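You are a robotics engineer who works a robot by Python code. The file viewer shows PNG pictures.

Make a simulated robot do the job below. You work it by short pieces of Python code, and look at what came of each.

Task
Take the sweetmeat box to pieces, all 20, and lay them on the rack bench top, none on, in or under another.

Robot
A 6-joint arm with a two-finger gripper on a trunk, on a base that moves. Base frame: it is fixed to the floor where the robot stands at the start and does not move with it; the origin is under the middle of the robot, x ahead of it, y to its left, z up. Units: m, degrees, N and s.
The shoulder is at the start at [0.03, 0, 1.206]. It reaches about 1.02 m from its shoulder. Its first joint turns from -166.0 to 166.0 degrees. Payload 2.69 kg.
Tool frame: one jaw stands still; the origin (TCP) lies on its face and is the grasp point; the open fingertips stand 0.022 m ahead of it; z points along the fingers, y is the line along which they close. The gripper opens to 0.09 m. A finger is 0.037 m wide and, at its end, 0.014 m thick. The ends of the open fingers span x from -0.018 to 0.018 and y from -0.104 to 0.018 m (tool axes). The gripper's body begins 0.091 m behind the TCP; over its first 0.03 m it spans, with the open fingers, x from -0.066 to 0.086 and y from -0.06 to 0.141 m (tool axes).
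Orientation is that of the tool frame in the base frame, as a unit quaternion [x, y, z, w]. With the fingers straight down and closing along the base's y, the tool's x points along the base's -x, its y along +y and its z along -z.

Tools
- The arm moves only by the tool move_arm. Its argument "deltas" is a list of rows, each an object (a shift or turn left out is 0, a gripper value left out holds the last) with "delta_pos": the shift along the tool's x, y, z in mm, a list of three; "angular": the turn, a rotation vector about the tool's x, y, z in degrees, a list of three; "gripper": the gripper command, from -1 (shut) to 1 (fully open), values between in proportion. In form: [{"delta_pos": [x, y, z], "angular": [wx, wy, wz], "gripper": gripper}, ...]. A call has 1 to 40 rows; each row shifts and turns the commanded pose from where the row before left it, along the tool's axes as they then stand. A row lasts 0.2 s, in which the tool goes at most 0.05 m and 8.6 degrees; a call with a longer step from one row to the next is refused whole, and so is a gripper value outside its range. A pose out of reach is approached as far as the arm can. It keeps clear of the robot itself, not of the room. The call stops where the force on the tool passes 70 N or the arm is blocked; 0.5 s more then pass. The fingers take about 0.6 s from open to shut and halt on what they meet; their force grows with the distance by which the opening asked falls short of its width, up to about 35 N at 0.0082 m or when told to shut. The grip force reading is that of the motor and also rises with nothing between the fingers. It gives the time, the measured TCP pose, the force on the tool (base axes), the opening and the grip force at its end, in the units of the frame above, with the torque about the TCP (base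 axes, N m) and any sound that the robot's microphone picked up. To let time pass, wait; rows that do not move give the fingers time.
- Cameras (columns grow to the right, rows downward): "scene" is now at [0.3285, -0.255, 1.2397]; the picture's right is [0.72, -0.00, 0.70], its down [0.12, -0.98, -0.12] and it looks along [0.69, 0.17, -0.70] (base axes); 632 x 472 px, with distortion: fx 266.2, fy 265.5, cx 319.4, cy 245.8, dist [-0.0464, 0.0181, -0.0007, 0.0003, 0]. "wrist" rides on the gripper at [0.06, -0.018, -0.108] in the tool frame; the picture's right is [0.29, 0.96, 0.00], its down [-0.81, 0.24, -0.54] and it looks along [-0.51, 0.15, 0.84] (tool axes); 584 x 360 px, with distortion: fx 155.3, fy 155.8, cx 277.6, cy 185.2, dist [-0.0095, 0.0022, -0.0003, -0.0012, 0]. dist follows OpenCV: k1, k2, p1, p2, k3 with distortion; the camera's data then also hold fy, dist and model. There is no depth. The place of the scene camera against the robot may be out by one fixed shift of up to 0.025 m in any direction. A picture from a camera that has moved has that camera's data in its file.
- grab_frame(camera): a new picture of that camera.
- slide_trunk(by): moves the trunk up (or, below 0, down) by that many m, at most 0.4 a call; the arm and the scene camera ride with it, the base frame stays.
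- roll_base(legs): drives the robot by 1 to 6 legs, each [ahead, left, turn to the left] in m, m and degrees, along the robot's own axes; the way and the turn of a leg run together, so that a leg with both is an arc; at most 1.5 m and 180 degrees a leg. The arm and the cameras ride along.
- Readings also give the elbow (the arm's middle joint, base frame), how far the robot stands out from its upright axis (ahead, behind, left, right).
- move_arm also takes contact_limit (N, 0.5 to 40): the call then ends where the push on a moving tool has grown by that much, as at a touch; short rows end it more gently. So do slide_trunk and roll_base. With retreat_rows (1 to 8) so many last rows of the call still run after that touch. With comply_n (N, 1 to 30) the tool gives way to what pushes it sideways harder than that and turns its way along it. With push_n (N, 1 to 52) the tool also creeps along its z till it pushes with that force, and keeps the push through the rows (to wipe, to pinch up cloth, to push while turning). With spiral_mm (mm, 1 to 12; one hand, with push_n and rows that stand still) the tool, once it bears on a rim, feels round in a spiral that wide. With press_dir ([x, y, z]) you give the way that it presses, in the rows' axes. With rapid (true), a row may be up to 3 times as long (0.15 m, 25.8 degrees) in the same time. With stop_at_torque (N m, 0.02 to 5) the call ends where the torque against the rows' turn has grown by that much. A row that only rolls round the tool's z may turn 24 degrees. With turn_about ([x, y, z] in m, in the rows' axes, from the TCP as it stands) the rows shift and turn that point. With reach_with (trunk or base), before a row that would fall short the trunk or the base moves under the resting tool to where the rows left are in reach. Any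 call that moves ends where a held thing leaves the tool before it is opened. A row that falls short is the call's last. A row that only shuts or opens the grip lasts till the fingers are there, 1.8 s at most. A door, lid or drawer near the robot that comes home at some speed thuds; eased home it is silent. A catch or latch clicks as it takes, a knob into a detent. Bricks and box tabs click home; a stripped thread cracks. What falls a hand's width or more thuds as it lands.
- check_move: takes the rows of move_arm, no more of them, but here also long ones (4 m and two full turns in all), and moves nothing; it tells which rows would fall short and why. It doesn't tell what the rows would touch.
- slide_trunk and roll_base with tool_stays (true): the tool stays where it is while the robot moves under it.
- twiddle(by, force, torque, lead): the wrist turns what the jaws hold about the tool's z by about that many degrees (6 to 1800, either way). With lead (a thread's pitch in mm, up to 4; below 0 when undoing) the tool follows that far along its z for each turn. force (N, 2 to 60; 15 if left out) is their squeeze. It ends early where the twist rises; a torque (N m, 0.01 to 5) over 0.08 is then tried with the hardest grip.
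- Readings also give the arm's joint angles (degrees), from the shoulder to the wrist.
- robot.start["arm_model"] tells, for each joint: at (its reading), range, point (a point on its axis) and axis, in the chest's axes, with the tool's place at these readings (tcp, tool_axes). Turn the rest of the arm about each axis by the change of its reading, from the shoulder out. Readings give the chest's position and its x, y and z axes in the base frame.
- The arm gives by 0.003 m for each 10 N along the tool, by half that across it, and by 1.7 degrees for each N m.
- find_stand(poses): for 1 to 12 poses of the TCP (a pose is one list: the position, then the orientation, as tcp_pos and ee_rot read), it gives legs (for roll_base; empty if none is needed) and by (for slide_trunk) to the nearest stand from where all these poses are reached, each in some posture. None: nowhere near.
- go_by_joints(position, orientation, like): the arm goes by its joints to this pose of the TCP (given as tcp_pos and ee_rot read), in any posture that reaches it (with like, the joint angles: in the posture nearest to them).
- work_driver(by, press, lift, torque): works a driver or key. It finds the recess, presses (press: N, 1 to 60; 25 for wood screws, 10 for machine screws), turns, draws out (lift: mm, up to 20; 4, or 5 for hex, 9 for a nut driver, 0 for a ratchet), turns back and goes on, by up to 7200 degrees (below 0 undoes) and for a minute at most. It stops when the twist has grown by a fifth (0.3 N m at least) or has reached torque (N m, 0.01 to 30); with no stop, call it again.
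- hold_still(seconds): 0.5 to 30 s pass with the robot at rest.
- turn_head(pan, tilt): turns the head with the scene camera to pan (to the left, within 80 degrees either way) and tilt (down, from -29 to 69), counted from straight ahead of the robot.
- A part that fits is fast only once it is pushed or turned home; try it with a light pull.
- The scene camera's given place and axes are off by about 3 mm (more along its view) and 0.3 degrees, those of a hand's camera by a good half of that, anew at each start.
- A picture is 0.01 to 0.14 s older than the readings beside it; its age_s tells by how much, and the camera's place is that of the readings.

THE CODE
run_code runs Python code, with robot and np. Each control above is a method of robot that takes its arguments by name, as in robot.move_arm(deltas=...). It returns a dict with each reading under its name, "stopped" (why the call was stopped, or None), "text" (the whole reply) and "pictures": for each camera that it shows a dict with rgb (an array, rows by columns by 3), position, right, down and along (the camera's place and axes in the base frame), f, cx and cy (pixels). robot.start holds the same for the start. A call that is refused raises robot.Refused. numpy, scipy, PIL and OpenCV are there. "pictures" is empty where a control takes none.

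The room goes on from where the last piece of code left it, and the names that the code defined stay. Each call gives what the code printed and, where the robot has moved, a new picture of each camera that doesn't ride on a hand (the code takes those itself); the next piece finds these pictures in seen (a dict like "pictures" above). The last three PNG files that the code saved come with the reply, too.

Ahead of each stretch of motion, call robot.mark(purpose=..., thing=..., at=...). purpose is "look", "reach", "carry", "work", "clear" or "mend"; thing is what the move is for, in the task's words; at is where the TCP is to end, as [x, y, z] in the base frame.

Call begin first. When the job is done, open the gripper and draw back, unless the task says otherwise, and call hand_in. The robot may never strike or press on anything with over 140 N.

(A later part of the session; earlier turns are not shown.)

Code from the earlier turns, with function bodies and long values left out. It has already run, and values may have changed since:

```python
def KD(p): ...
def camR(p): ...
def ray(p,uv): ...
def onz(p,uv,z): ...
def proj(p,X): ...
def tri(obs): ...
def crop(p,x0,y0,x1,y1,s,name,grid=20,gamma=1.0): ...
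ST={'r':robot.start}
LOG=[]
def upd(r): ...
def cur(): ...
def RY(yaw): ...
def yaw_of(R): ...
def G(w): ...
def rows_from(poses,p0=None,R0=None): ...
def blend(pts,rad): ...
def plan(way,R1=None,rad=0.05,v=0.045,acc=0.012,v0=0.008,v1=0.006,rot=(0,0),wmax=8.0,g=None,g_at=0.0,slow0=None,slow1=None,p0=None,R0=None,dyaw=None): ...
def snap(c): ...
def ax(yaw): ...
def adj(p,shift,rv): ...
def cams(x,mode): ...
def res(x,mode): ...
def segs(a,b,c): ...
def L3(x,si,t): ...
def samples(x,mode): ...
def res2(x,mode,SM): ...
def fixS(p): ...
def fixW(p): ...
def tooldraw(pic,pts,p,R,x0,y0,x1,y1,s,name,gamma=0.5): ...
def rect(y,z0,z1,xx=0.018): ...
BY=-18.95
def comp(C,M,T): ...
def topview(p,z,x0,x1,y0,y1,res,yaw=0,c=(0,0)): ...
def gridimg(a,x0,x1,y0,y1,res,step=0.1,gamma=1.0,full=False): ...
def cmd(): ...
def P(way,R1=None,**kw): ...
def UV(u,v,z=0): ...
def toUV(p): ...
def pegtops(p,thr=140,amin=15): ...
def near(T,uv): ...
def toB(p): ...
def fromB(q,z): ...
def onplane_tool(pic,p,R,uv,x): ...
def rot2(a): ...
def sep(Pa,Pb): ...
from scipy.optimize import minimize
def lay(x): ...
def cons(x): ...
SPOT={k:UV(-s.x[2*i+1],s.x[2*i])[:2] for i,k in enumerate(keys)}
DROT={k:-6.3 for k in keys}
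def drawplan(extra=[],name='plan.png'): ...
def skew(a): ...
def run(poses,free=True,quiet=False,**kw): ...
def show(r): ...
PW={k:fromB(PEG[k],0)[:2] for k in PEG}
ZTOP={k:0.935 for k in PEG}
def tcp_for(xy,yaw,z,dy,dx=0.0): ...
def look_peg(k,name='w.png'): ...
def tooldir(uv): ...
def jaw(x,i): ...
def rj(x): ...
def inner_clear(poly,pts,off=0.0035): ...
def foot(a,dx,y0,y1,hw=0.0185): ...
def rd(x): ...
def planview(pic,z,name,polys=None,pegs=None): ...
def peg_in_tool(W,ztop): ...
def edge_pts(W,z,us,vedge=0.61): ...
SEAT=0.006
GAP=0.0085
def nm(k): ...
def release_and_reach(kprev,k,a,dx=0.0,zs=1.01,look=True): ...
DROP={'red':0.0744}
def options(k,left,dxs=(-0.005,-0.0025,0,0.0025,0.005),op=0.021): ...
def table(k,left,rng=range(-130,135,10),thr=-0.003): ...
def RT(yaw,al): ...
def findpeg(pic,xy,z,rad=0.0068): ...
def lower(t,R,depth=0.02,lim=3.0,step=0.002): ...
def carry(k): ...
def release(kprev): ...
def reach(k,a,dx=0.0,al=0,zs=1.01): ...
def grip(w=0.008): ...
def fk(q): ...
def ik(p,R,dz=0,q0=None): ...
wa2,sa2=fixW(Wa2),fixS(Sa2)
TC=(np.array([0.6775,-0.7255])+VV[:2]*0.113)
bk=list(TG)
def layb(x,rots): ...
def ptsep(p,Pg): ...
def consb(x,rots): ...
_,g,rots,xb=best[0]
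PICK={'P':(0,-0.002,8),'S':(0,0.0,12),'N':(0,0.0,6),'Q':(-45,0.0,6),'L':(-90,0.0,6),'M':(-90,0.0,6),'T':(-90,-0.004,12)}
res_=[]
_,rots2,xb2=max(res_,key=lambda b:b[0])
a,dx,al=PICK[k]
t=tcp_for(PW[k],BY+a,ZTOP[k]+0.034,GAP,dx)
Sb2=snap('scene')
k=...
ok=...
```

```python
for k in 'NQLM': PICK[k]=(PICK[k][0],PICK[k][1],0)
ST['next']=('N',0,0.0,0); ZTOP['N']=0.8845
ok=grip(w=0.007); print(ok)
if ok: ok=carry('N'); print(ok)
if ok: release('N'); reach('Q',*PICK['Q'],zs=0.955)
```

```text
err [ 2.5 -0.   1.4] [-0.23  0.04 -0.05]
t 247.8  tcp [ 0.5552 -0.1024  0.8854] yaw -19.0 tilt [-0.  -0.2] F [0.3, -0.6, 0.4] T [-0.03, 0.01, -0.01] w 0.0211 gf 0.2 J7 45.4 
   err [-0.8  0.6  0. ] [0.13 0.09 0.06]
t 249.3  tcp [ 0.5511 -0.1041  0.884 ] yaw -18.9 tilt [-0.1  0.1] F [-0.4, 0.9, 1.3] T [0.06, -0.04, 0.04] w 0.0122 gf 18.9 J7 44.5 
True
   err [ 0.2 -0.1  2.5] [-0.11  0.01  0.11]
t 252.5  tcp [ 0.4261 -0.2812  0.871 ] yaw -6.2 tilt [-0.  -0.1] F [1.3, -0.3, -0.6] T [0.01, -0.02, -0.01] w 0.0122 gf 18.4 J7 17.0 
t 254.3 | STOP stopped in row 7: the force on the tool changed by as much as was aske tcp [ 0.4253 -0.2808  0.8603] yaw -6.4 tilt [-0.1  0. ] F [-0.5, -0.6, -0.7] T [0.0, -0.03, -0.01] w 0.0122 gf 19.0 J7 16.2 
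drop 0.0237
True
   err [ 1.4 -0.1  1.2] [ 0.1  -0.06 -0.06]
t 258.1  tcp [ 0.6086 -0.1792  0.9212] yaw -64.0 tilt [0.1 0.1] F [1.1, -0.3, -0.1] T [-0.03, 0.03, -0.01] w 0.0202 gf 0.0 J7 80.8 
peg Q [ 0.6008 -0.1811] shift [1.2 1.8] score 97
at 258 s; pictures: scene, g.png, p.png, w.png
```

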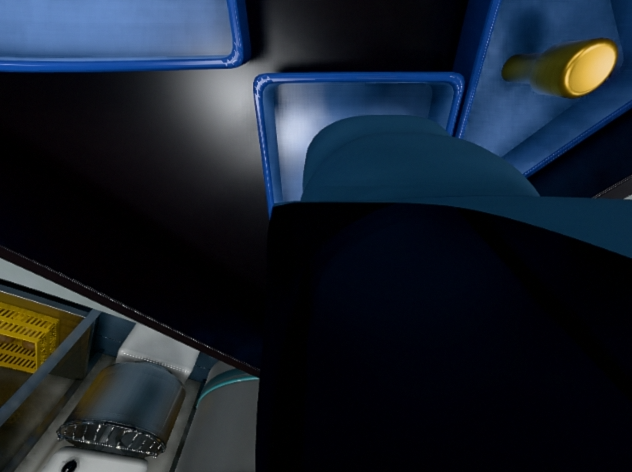

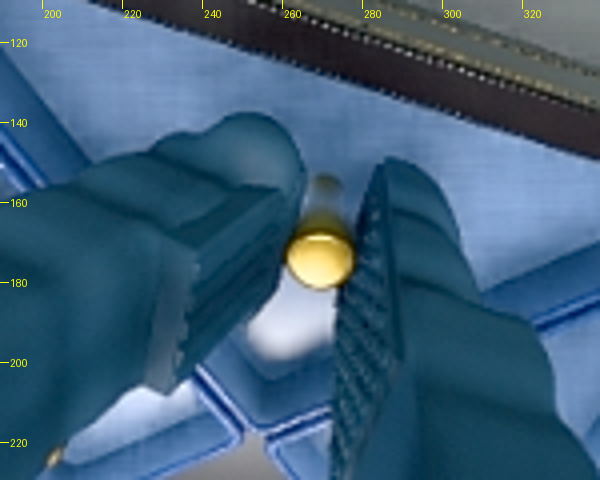

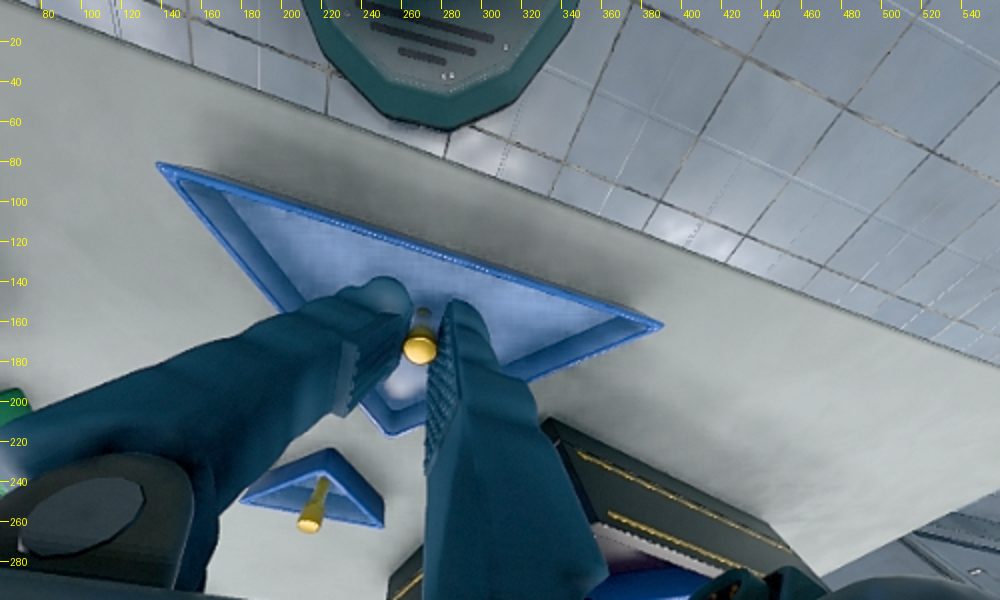

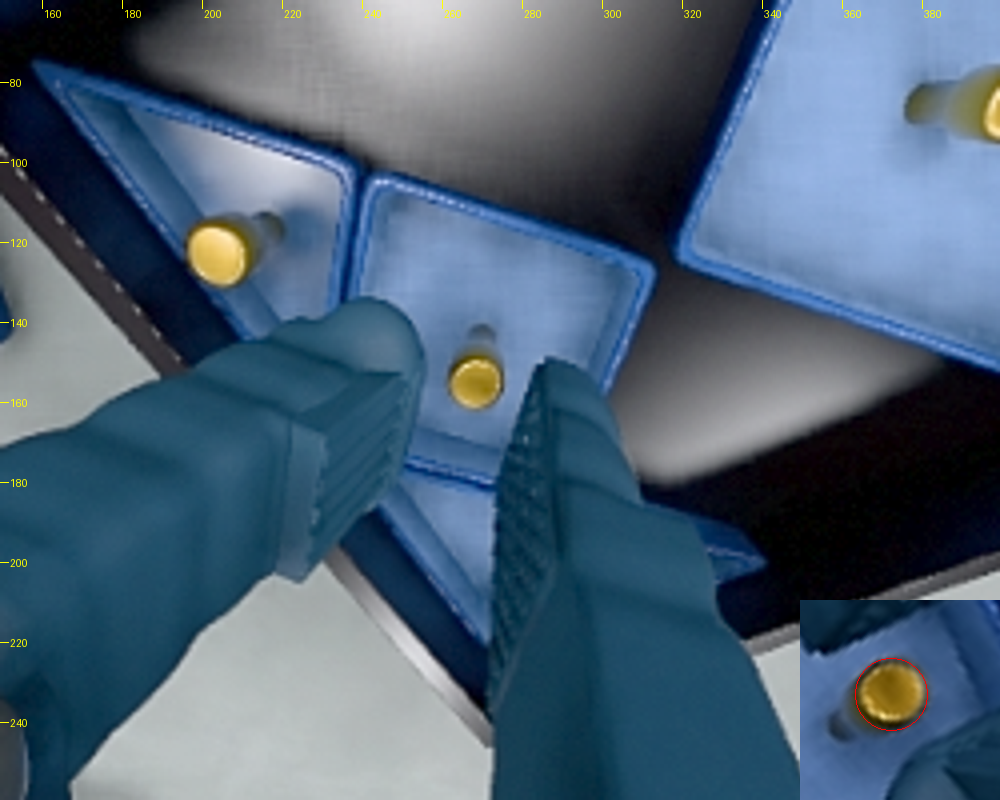

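```python
ZTOP['Q']=0.885
ok=grip(); print(ok)
if ok: ok=carry('Q'); print(ok)
if ok: release('Q'); reach('L',*PICK['L'],zs=0.955)
```

```text
err [-0.4  0.2 -1.2] [ 0.19 -0.12 -0.06]
t 260.3  tcp [ 0.6084 -0.178   0.8833] yaw -64.0 tilt [0.1 0.2] F [-0.4, -0.1, 0.5] T [-0.03, 0.0, 0.01] w 0.0202 gf 0.0 J7 80.9 
   err [-0.4  0.9  1.1] [ 0.13 -0.22 -0.06]
t 260.9  tcp [ 0.6062 -0.1784  0.8856] yaw -64.0 tilt [0.2 0.1] F [0.5, 0.6, 0.8] T [0.02, -0.04, 0.01] w 0.0124 gf 18.3 J7 80.8 
True
   err [-1.3  1.  -0.6] [ 0.    0.   -0.04]
t 264.8  tcp [ 0.4859 -0.3999  0.8695] yaw -51.3 tilt [0. 0.] F [1.2, -0.3, -0.5] T [0.02, -0.04, -0.01] w 0.0121 gf 18.3 J7 44.5 
t 266.6 | STOP stopped in row 6: the force on the tool changed by as much as was aske tcp [ 0.4879 -0.4012  0.8604] yaw -51.3 tilt [0. 0.] F [0.4, 0.3, -0.6] T [0.02, -0.01, -0.01] w 0.0121 gf 17.9 J7 44.4 
drop 0.0252
True
   err [ 0.9 -1.1  2.3] [ 0.16 -0.03  0.31]
t 271.0  tcp [ 0.6483 -0.0709  0.9223] yaw -108.6 tilt [0.  0.2] F [-0.9, 0.4, 0.8] T [0.0, -0.01, 0.02] w 0.0211 gf 0.1 J7 133.6 
peg L [ 0.6405 -0.0642] shift [1.2 2.8] score 97
at 271 s; pictures: scene, g.png, p.png, w.png
```

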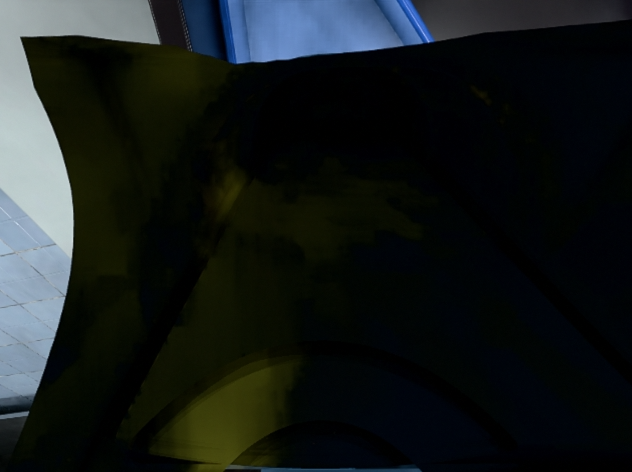

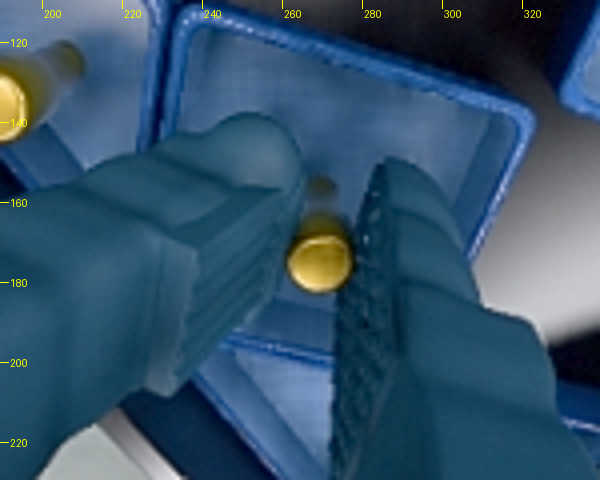

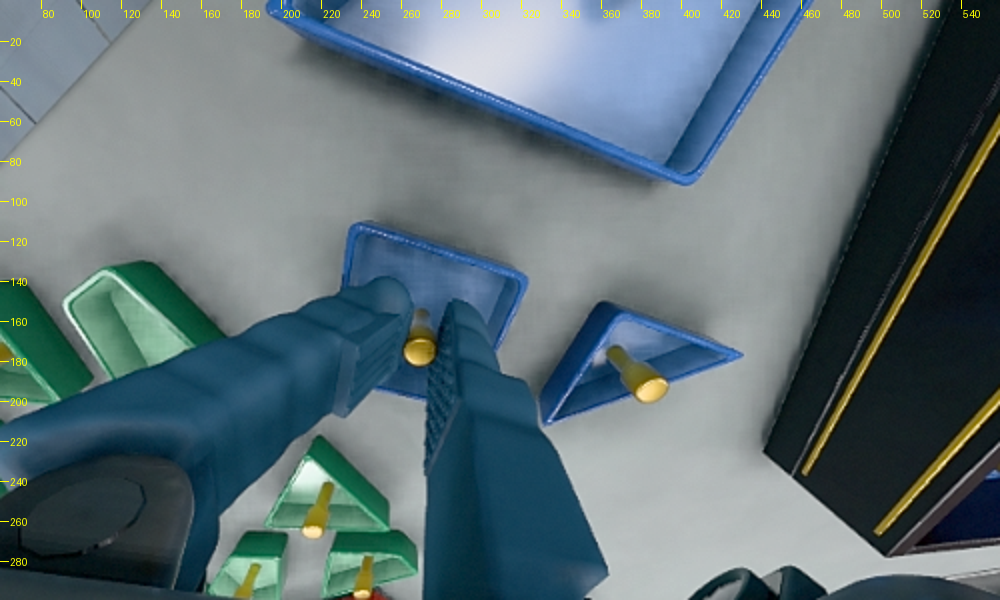

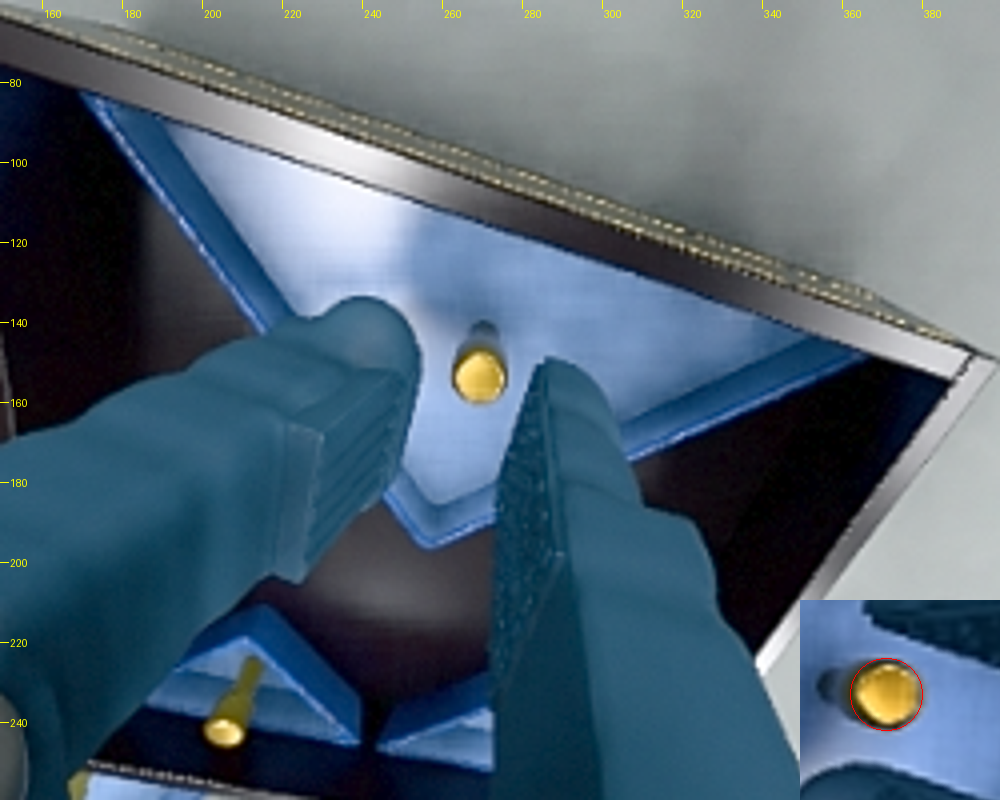

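```python
ZTOP['L']=0.8845; ST['xy']=ST['xy']+ax(BY-90)[0][:2]*0.0015
ok=grip(w=0.007); print(ok)
if ok: ok=carry('L'); print(ok)
if ok: release('L'); reach('M',*PICK['M'],zs=0.955)
```

```text
t 272.6 | STOP stopped in row 5: the force on the tool changed by as much as was aske tcp [ 0.6467 -0.0698  0.904 ] yaw -108.6 tilt [0.  0.2] F [-0.1, -0.2, -0.2] T [-0.01, -0.03, -0.04] w 0.0211 gf 0.0 J7 133.8 
too high
False
at 273 s; pictures: scene, g.png
```

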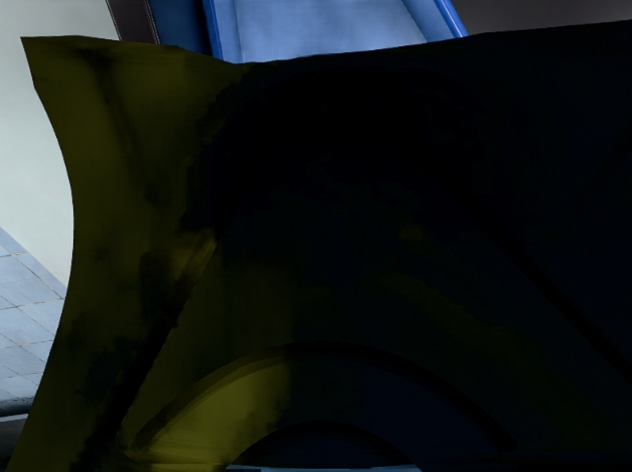

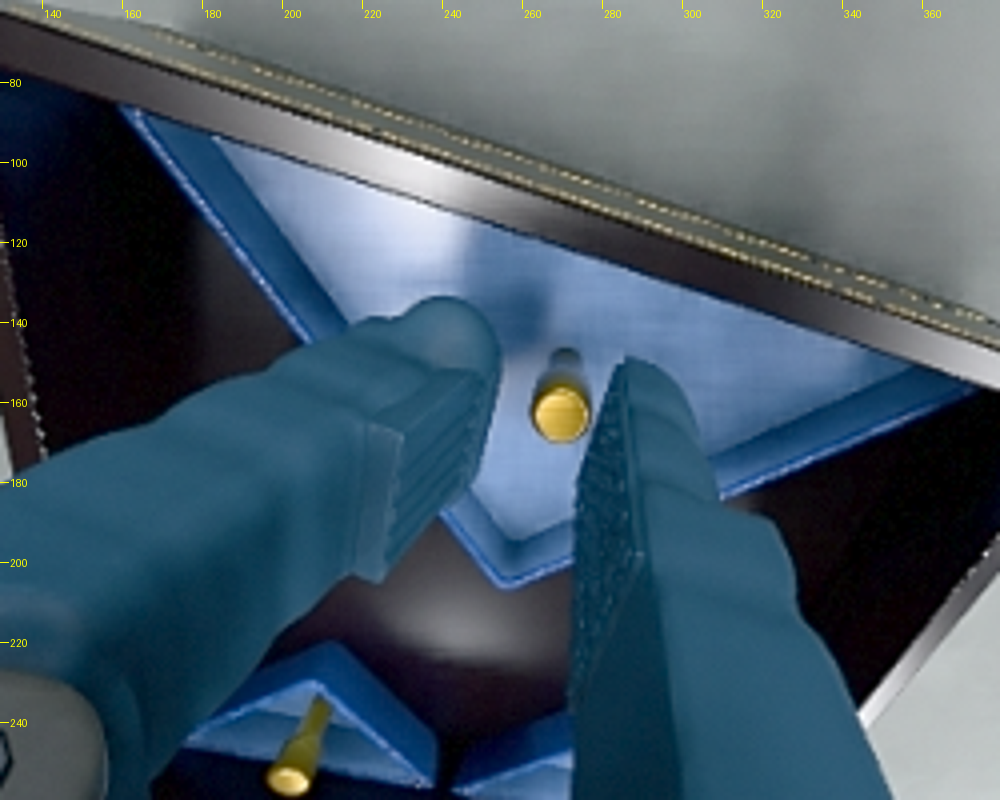

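```python
print(LOG[-1])
p,R=cur(); xy3,sc,_,_=findpeg(fixW(ST['Wg']),ST['xy'],0.886); print(xy3,sc,R.inv().apply(np.r_[xy3,0.886]-p), 'cmd-meas',cmd()[0]-p)
```

```text
t: 272.6
tcp_pos: [0.6467, -0.0698, 0.904]
ee_rot: [0.812, 0.583, 0.001, -0.001]
wrist_force: [-0.1, -0.2, -0.2]
torque: [-0.01, -0.03, -0.04]
gripper_width: 0.0211
grip_force: 0.0
joint angles: [-25.2, 47.7, 0.0, 79.2, 0.1, 52.9, 133.8]
elbow: [0.3494, -0.2062, 1.3403]
joints allow a turn about the tool's z of: [30.0, -300.0]
trunk travel left (down, up): [-0.163, 0.377]
robot x, y, heading: [0.0234, -0.346, 0.1]
stands out: [0.737, 0.27, 0.367, 0.27]
chest position: [0.028, -0.3453, 1.094]
chest axes: [[1.0, -0.0016, -0.0035], [0.0016, 1.0, -0.0014], [0.0035, 0.0014, 1.0]]
head pan, tilt: [0.0, 35.1]
stopped in row 5: the force on the tool changed by as much as was asked; the commanded pose now lies on the row's line, as far along as the tool got
[ 0.6404 -0.0642] 96.4947468010253 [ 0.0032 -0.0077  0.018 ] cmd-meas [0.0011 0.0004 0.    ]
at 273 s; pictures: none, as the robot has not moved
```

```python
k='L'; robot.mark(purpose='mend',thing=nm(k),at=[float(x) for x in tcp_for(xy3,BY-90,0.884,SEAT)])
ST['xy']=xy3+ax(BY-90)[0][:2]*0.0015; GAP=0.0102
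ok=grip(w=0.007); print(ok)
GAP=0.0092
if ok: ok=carry('L'); print(ok)
if ok: release('L'); reach('M',*PICK['M'],zs=0.955)
```

```text
err [-0.9  0.3 -1.5] [0.09 0.07 0.31]
t 274.1  tcp [ 0.6484 -0.0696  0.8825] yaw -108.6 tilt [-0.1  0.1] F [0.2, 0.4, -0.1] T [0.01, 0.0, 0.01] w 0.0211 gf 0.1 J7 133.7 
   err [-0.7  1.5  1.5] [0.   0.   0.31]
t 274.8  tcp [ 0.6446 -0.067   0.8855] yaw -108.6 tilt [0. 0.] F [-0.9, 0.9, 1.6] T [-0.03, -0.15, 0.01] w 0.0124 gf 20.9 J7 134.0 
True
   err [ 0.3  2.6 -0.2] [-0.05 -0.1  -0.04]
t 278.9  tcp [ 0.6459 -0.4206  0.8698] yaw -51.3 tilt [ 0.1 -0. ] F [0.0, -0.4, -1.1] T [0.02, 0.03, -0.01] w 0.0124 gf 20.9 J7 44.1 
t 280.9 | STOP stopped in row 7: the force on the tool changed by as much as was aske tcp [ 0.6446 -0.4224  0.8605] yaw -51.3 tilt [0.3 0. ] F [-0.1, -0.4, -0.5] T [0.07, -0.02, -0.02] w 0.0124 gf 21.5 J7 43.8 
drop 0.0250
True
   err [ 1.   0.2 -1.1] [ 0.16 -0.03 -0.01]
t 285.0  tcp [ 0.6698 -0.2249  0.9189] yaw -109.0 tilt [0.  0.2] F [1.2, 0.1, -0.1] T [-0.01, 0.0, 0.0] w 0.0205 gf 0.1 J7 119.9 
peg M [ 0.6607 -0.2197] shift [0.6 2.4] score 98
at 285 s; pictures: scene, g.png, p.png, w.png
```

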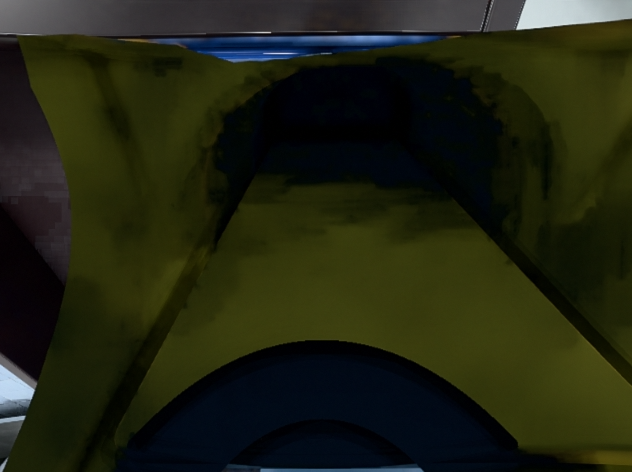

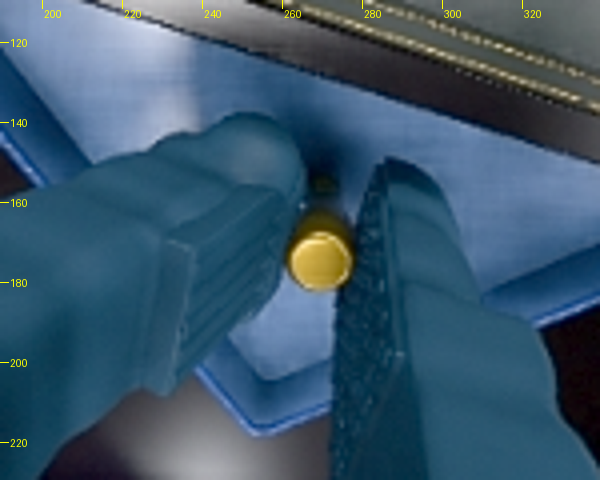

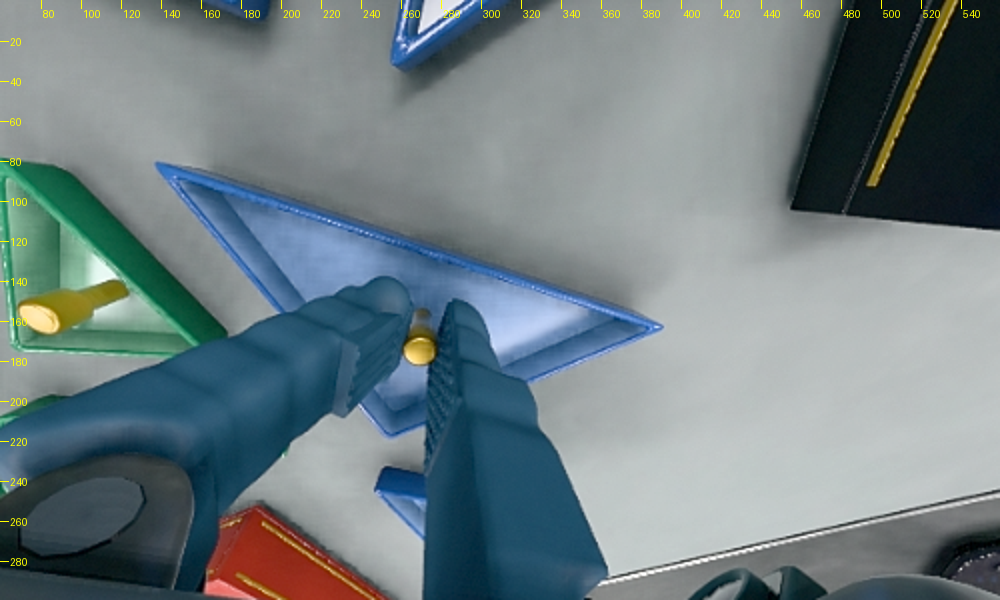

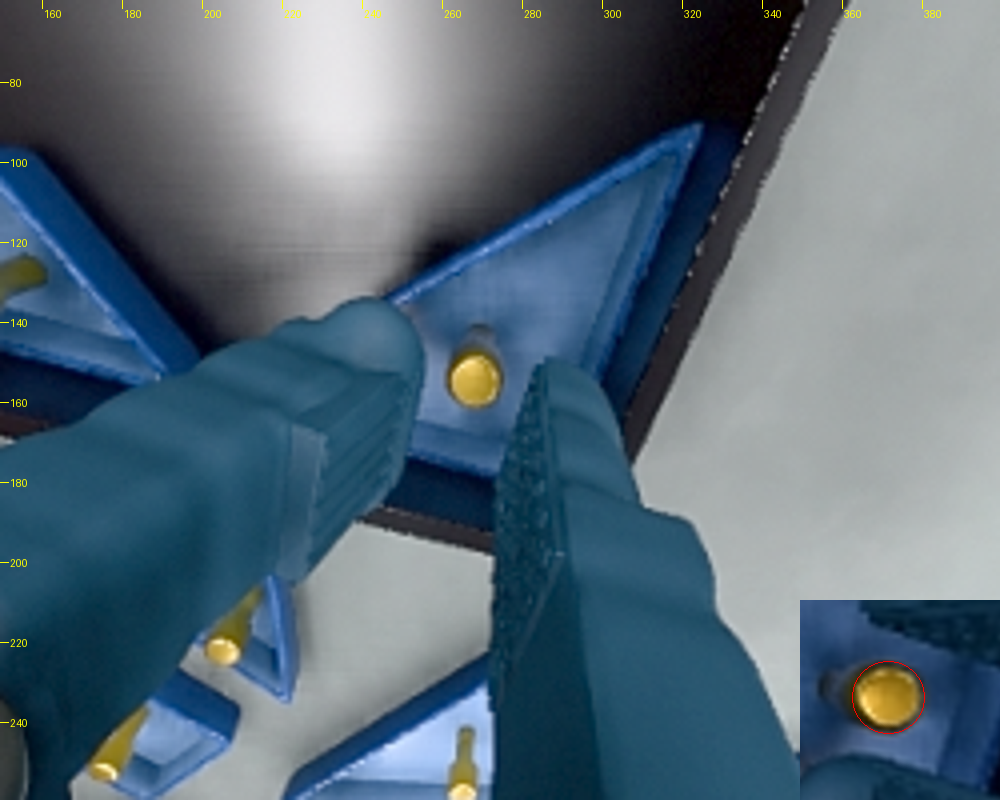

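```python
ZTOP['M']=0.885; ST['xy']=ST['xy']+ax(BY-90)[0][:2]*0.001
ok=grip(); print(ok)
if ok: ok=carry('M'); print(ok)
if ok: release('M'); reach('T',*PICK['T'],zs=0.955)
```

```text
err [-1.7  0.6  1. ] [ 0.16 -0.03 -0.01]
t 287.0  tcp [ 0.667  -0.224   0.8855] yaw -109.0 tilt [0.  0.2] F [0.0, -0.2, 0.4] T [-0.02, 0.01, -0.03] w 0.0205 gf 0.1 J7 120.0 
   err [-0.3 -1.1  0.1] [ 0.07 -0.09 -0.01]
t 288.2  tcp [ 0.6654 -0.2247  0.8846] yaw -109.0 tilt [0.1 0.1] F [0.3, -0.1, 1.0] T [0.01, -0.07, -0.03] w 0.0122 gf 17.8 J7 120.2 
True
   err [-0.4 -1.8  0.3] [-0.1  -0.21 -0.04]
t 291.4  tcp [ 0.7901 -0.2397  0.8694] yaw -51.3 tilt [ 0.2 -0.1] F [0.4, -0.3, -1.5] T [-0.01, -0.01, -0.01] w 0.0122 gf 18.1 J7 59.7 
t 293.2 | STOP stopped in row 6: the force on the tool changed by as much as was aske tcp [ 0.7905 -0.2388  0.8612] yaw -51.3 tilt [ 0.2 -0.1] F [0.7, 0.2, -0.5] T [0.01, 0.02, 0.0] w 0.0122 gf 17.8 J7 59.7 
drop 0.0234
True
   err [ 1.1  0.  -4.5] [ 0.17 -0.21 -0.1 ]
t 297.0  tcp [ 0.5496 -0.1981  0.9155] yaw -109.1 tilt [11.5 -3.7] F [0.4, 0.2, 0.4] T [-0.04, -0.02, 0.04] w 0.0213 gf 0.0 J7 143.6 
peg T [ 0.5381 -0.1967] shift [-0.4  2.2] score 91
at 297 s; pictures: scene, g.png, p.png, w.png
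```

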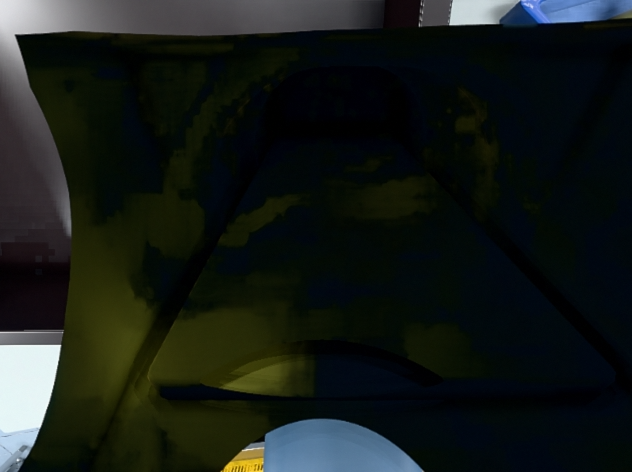

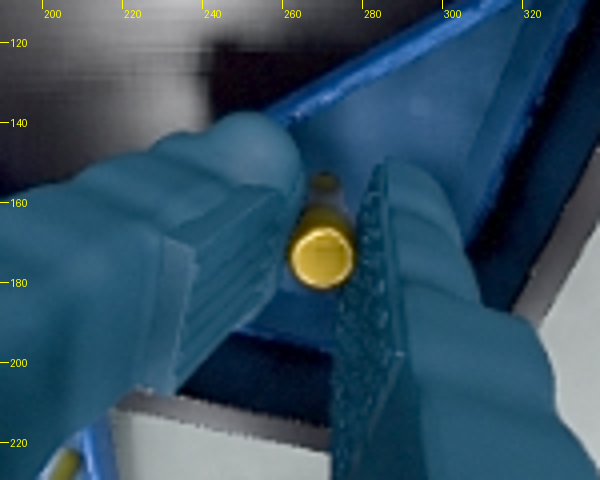

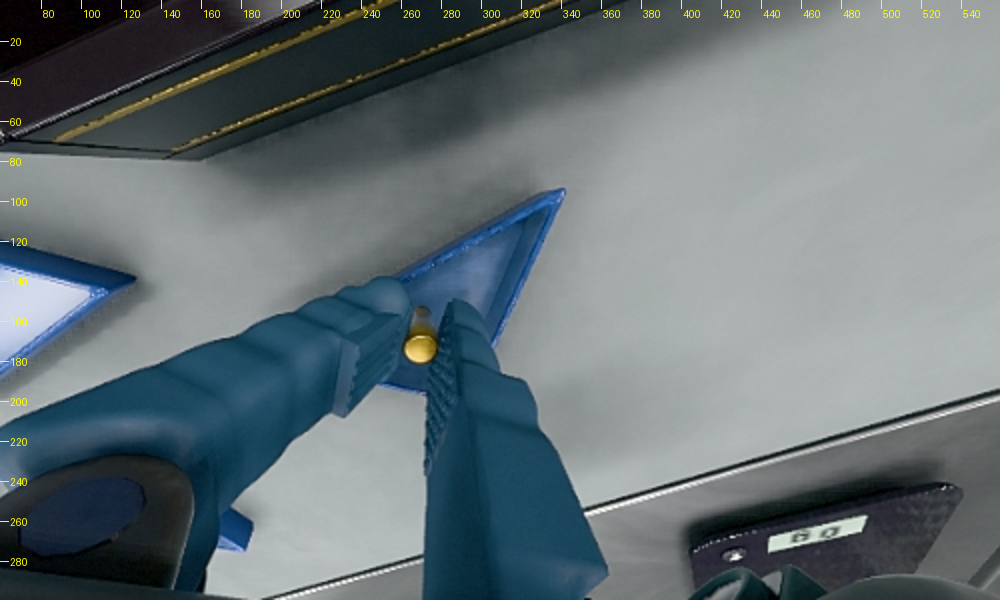

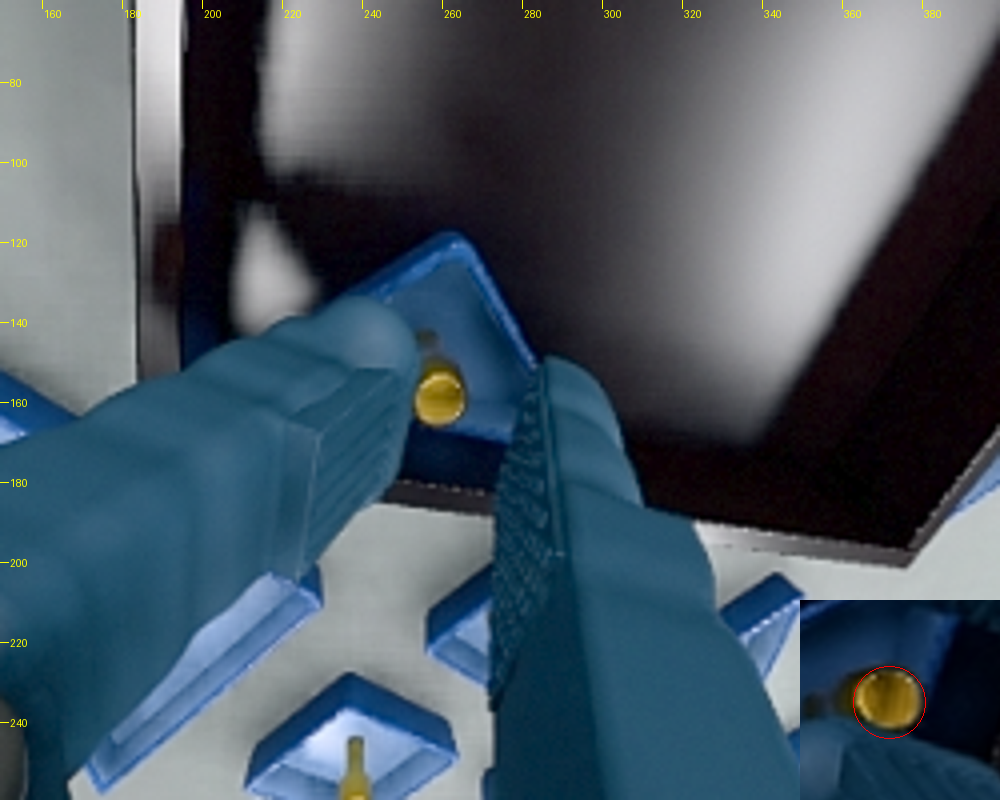

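```python
w_=fixW(ST['W']); rim=toB(onz(w_,[(252,179.5),(270,182.3),(340,191.5)],0.895)); pg=toB(ST['xy'][None])[0]; print(rim,pg,toB(cur()[0]))
dxT=-float(np.clip(0.0185+0.003-(pg[1]-rim[:,1].max())+0.001,0.001,0.005)); print(dxT)
ST['next']=('T',-90,dxT,12); GAP=0.0085
ok=grip(); print(ok)
if ok: ok=carry('T'); print(ok)
```

```text
[[-0.0581 -0.103 ]
 [-0.0402 -0.1032]
 [ 0.0451 -0.1021]] [-0.0545 -0.0859] [[-0.0432 -0.0835]]
-0.005
   err [-0.5 -1.4  1.9] [ 0.19 -0.04 -0.01]
t 298.8  tcp [ 0.547  -0.1971  0.8899] yaw -109.0 tilt [11.3 -3.7] F [0.0, -0.7, -0.1] T [-0.02, -0.01, 0.02] w 0.0213 gf 0.0 J7 146.5 
   err [-0.8  0.9  2.2] [-0.08 -0.08  0.13]
t 299.8  tcp [ 0.5443 -0.194   0.8902] yaw -108.8 tilt [11.4 -3.9] F [0.2, -0.1, 0.7] T [0.03, 0.03, -0.05] w 0.012 gf 13.0 J7 147.0 
True
   err [-2.  -0.4  1.2] [-0.01 -0.2   0.1 ]
t 303.8  tcp [ 0.7959 -0.3622  0.8759] yaw -96.2 tilt [12.  -1.3] F [-0.3, 0.5, -1.1] T [0.01, -0.04, 0.0] w 0.012 gf 17.2 J7 96.4 
t 305.8 | STOP stopped in row 7: the force on the tool changed by as much as was aske tcp [ 0.8    -0.3616  0.865 ] yaw -96.2 tilt [12.  -1.3] F [-0.2, 0.3, 1.4] T [-0.01, 0.0, -0.05] w 0.012 gf 17.2 J7 96.6 
drop 0.0252
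True
at 306 s; pictures: scene, g.png, p.png
```

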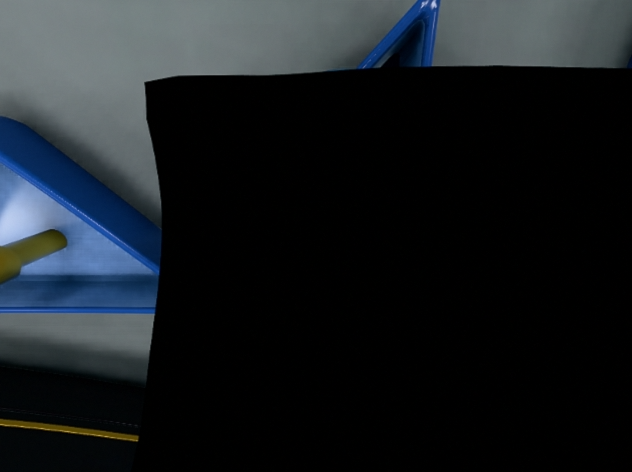

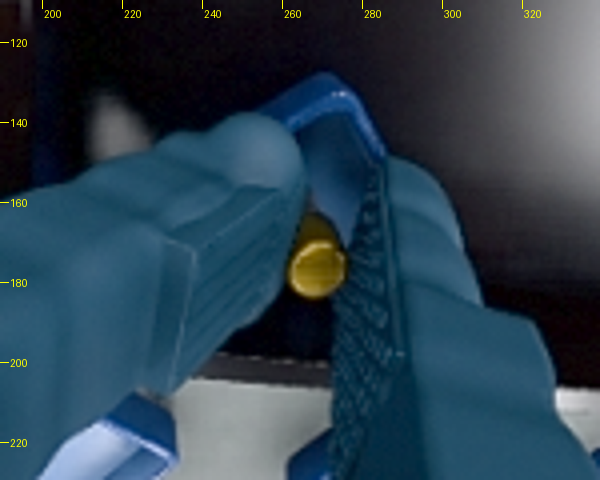

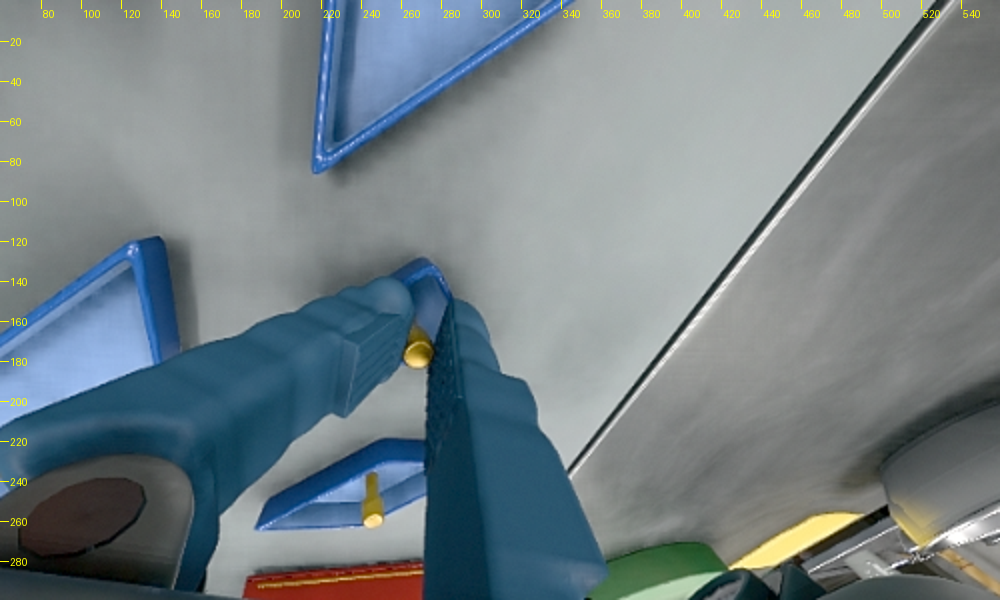

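```python
release('T')
p1=cmd()[0]; fin=np.array([0.54,-0.45,1.24])
robot.mark(purpose='clear',thing='pieces of the sweetmeat box',at=[float(x) for x in fin])
ps=P([p1+[0,0,0.14],fin],RY(-6.3),rad=[(0.10,0.15)],rot=(0.04,0),dyaw=-6.3-ST['yawp'],g=1.0,g_at=0.07,v0=0.006)
print(robot.check_move(deltas=rows_from(ps,*cmd()))['text'])
r=run(ps)
WF=snap('wrist'); SF=snap('scene')
crop(WF,0,0,584,300,2,'w.png',gamma=0.7)
B=(0.25,1.08,-1.15,0.22,0.001)
gridimg(topview(fixW(WF),0.843,*B),*B,gamma=0.8).save('a.png'); gridimg(topview(fixS(SF),0.843,*B),*B,gamma=0.7).save('b.png')
print([l for t_ in LOG for l in t_.split('\n') if any(w in l.lower() for w in ('sound','thud','heard','click','crack','struck'))])
```

```text
every row is in reach
   err [ 4.1 -0.3  0.2] [-0.13 -0.22 -0.01]
t 310.5  tcp [ 0.5441 -0.4503  1.2402] yaw -6.3 tilt [ 0.2 -0.1] F [-0.4, 0.1, -0.7] T [-0.02, 0.01, 0.01] w 0.0897 gf 0.1 J7 -5.7 
[]
at 310 s; pictures: scene, w.png, a.png, b.png
```

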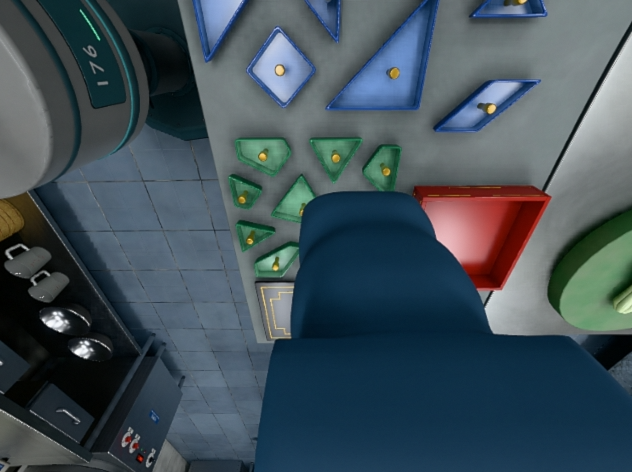

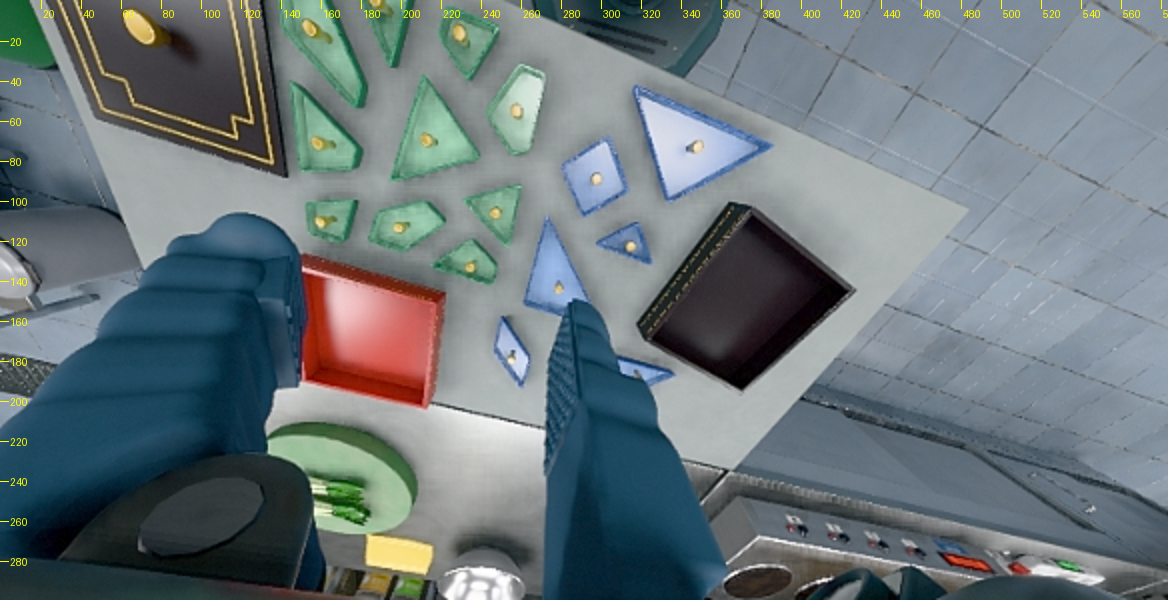

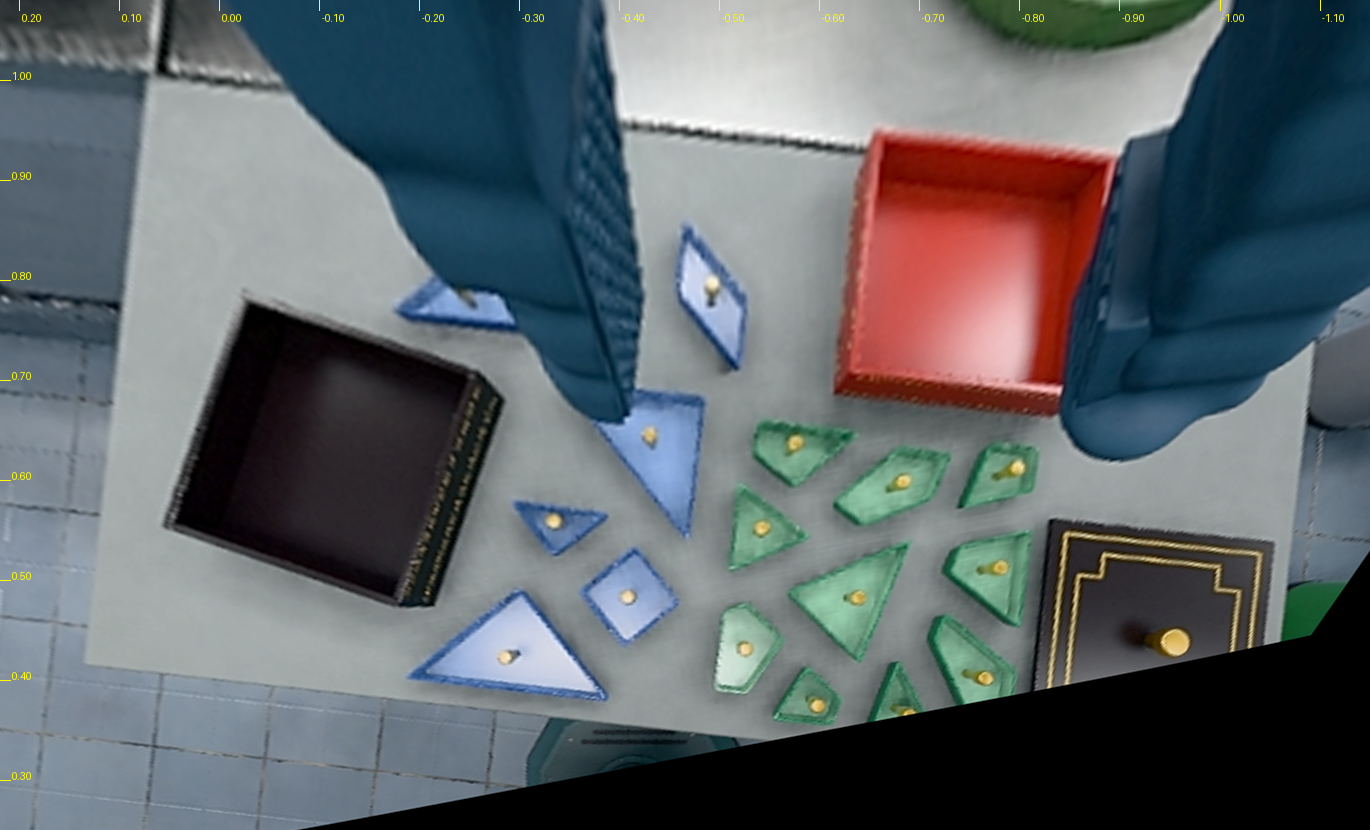

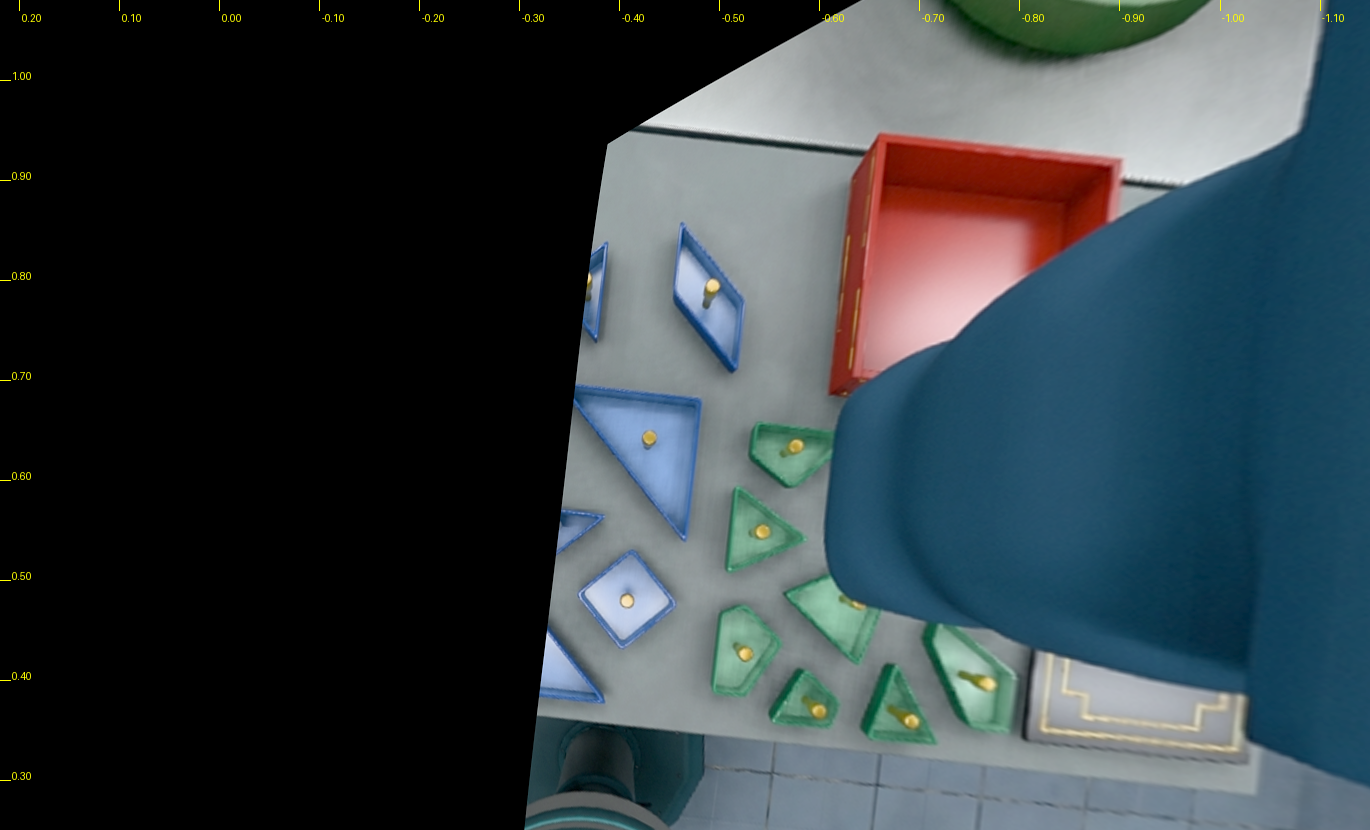

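Request:
hand_in()

```text
Handed in.
```

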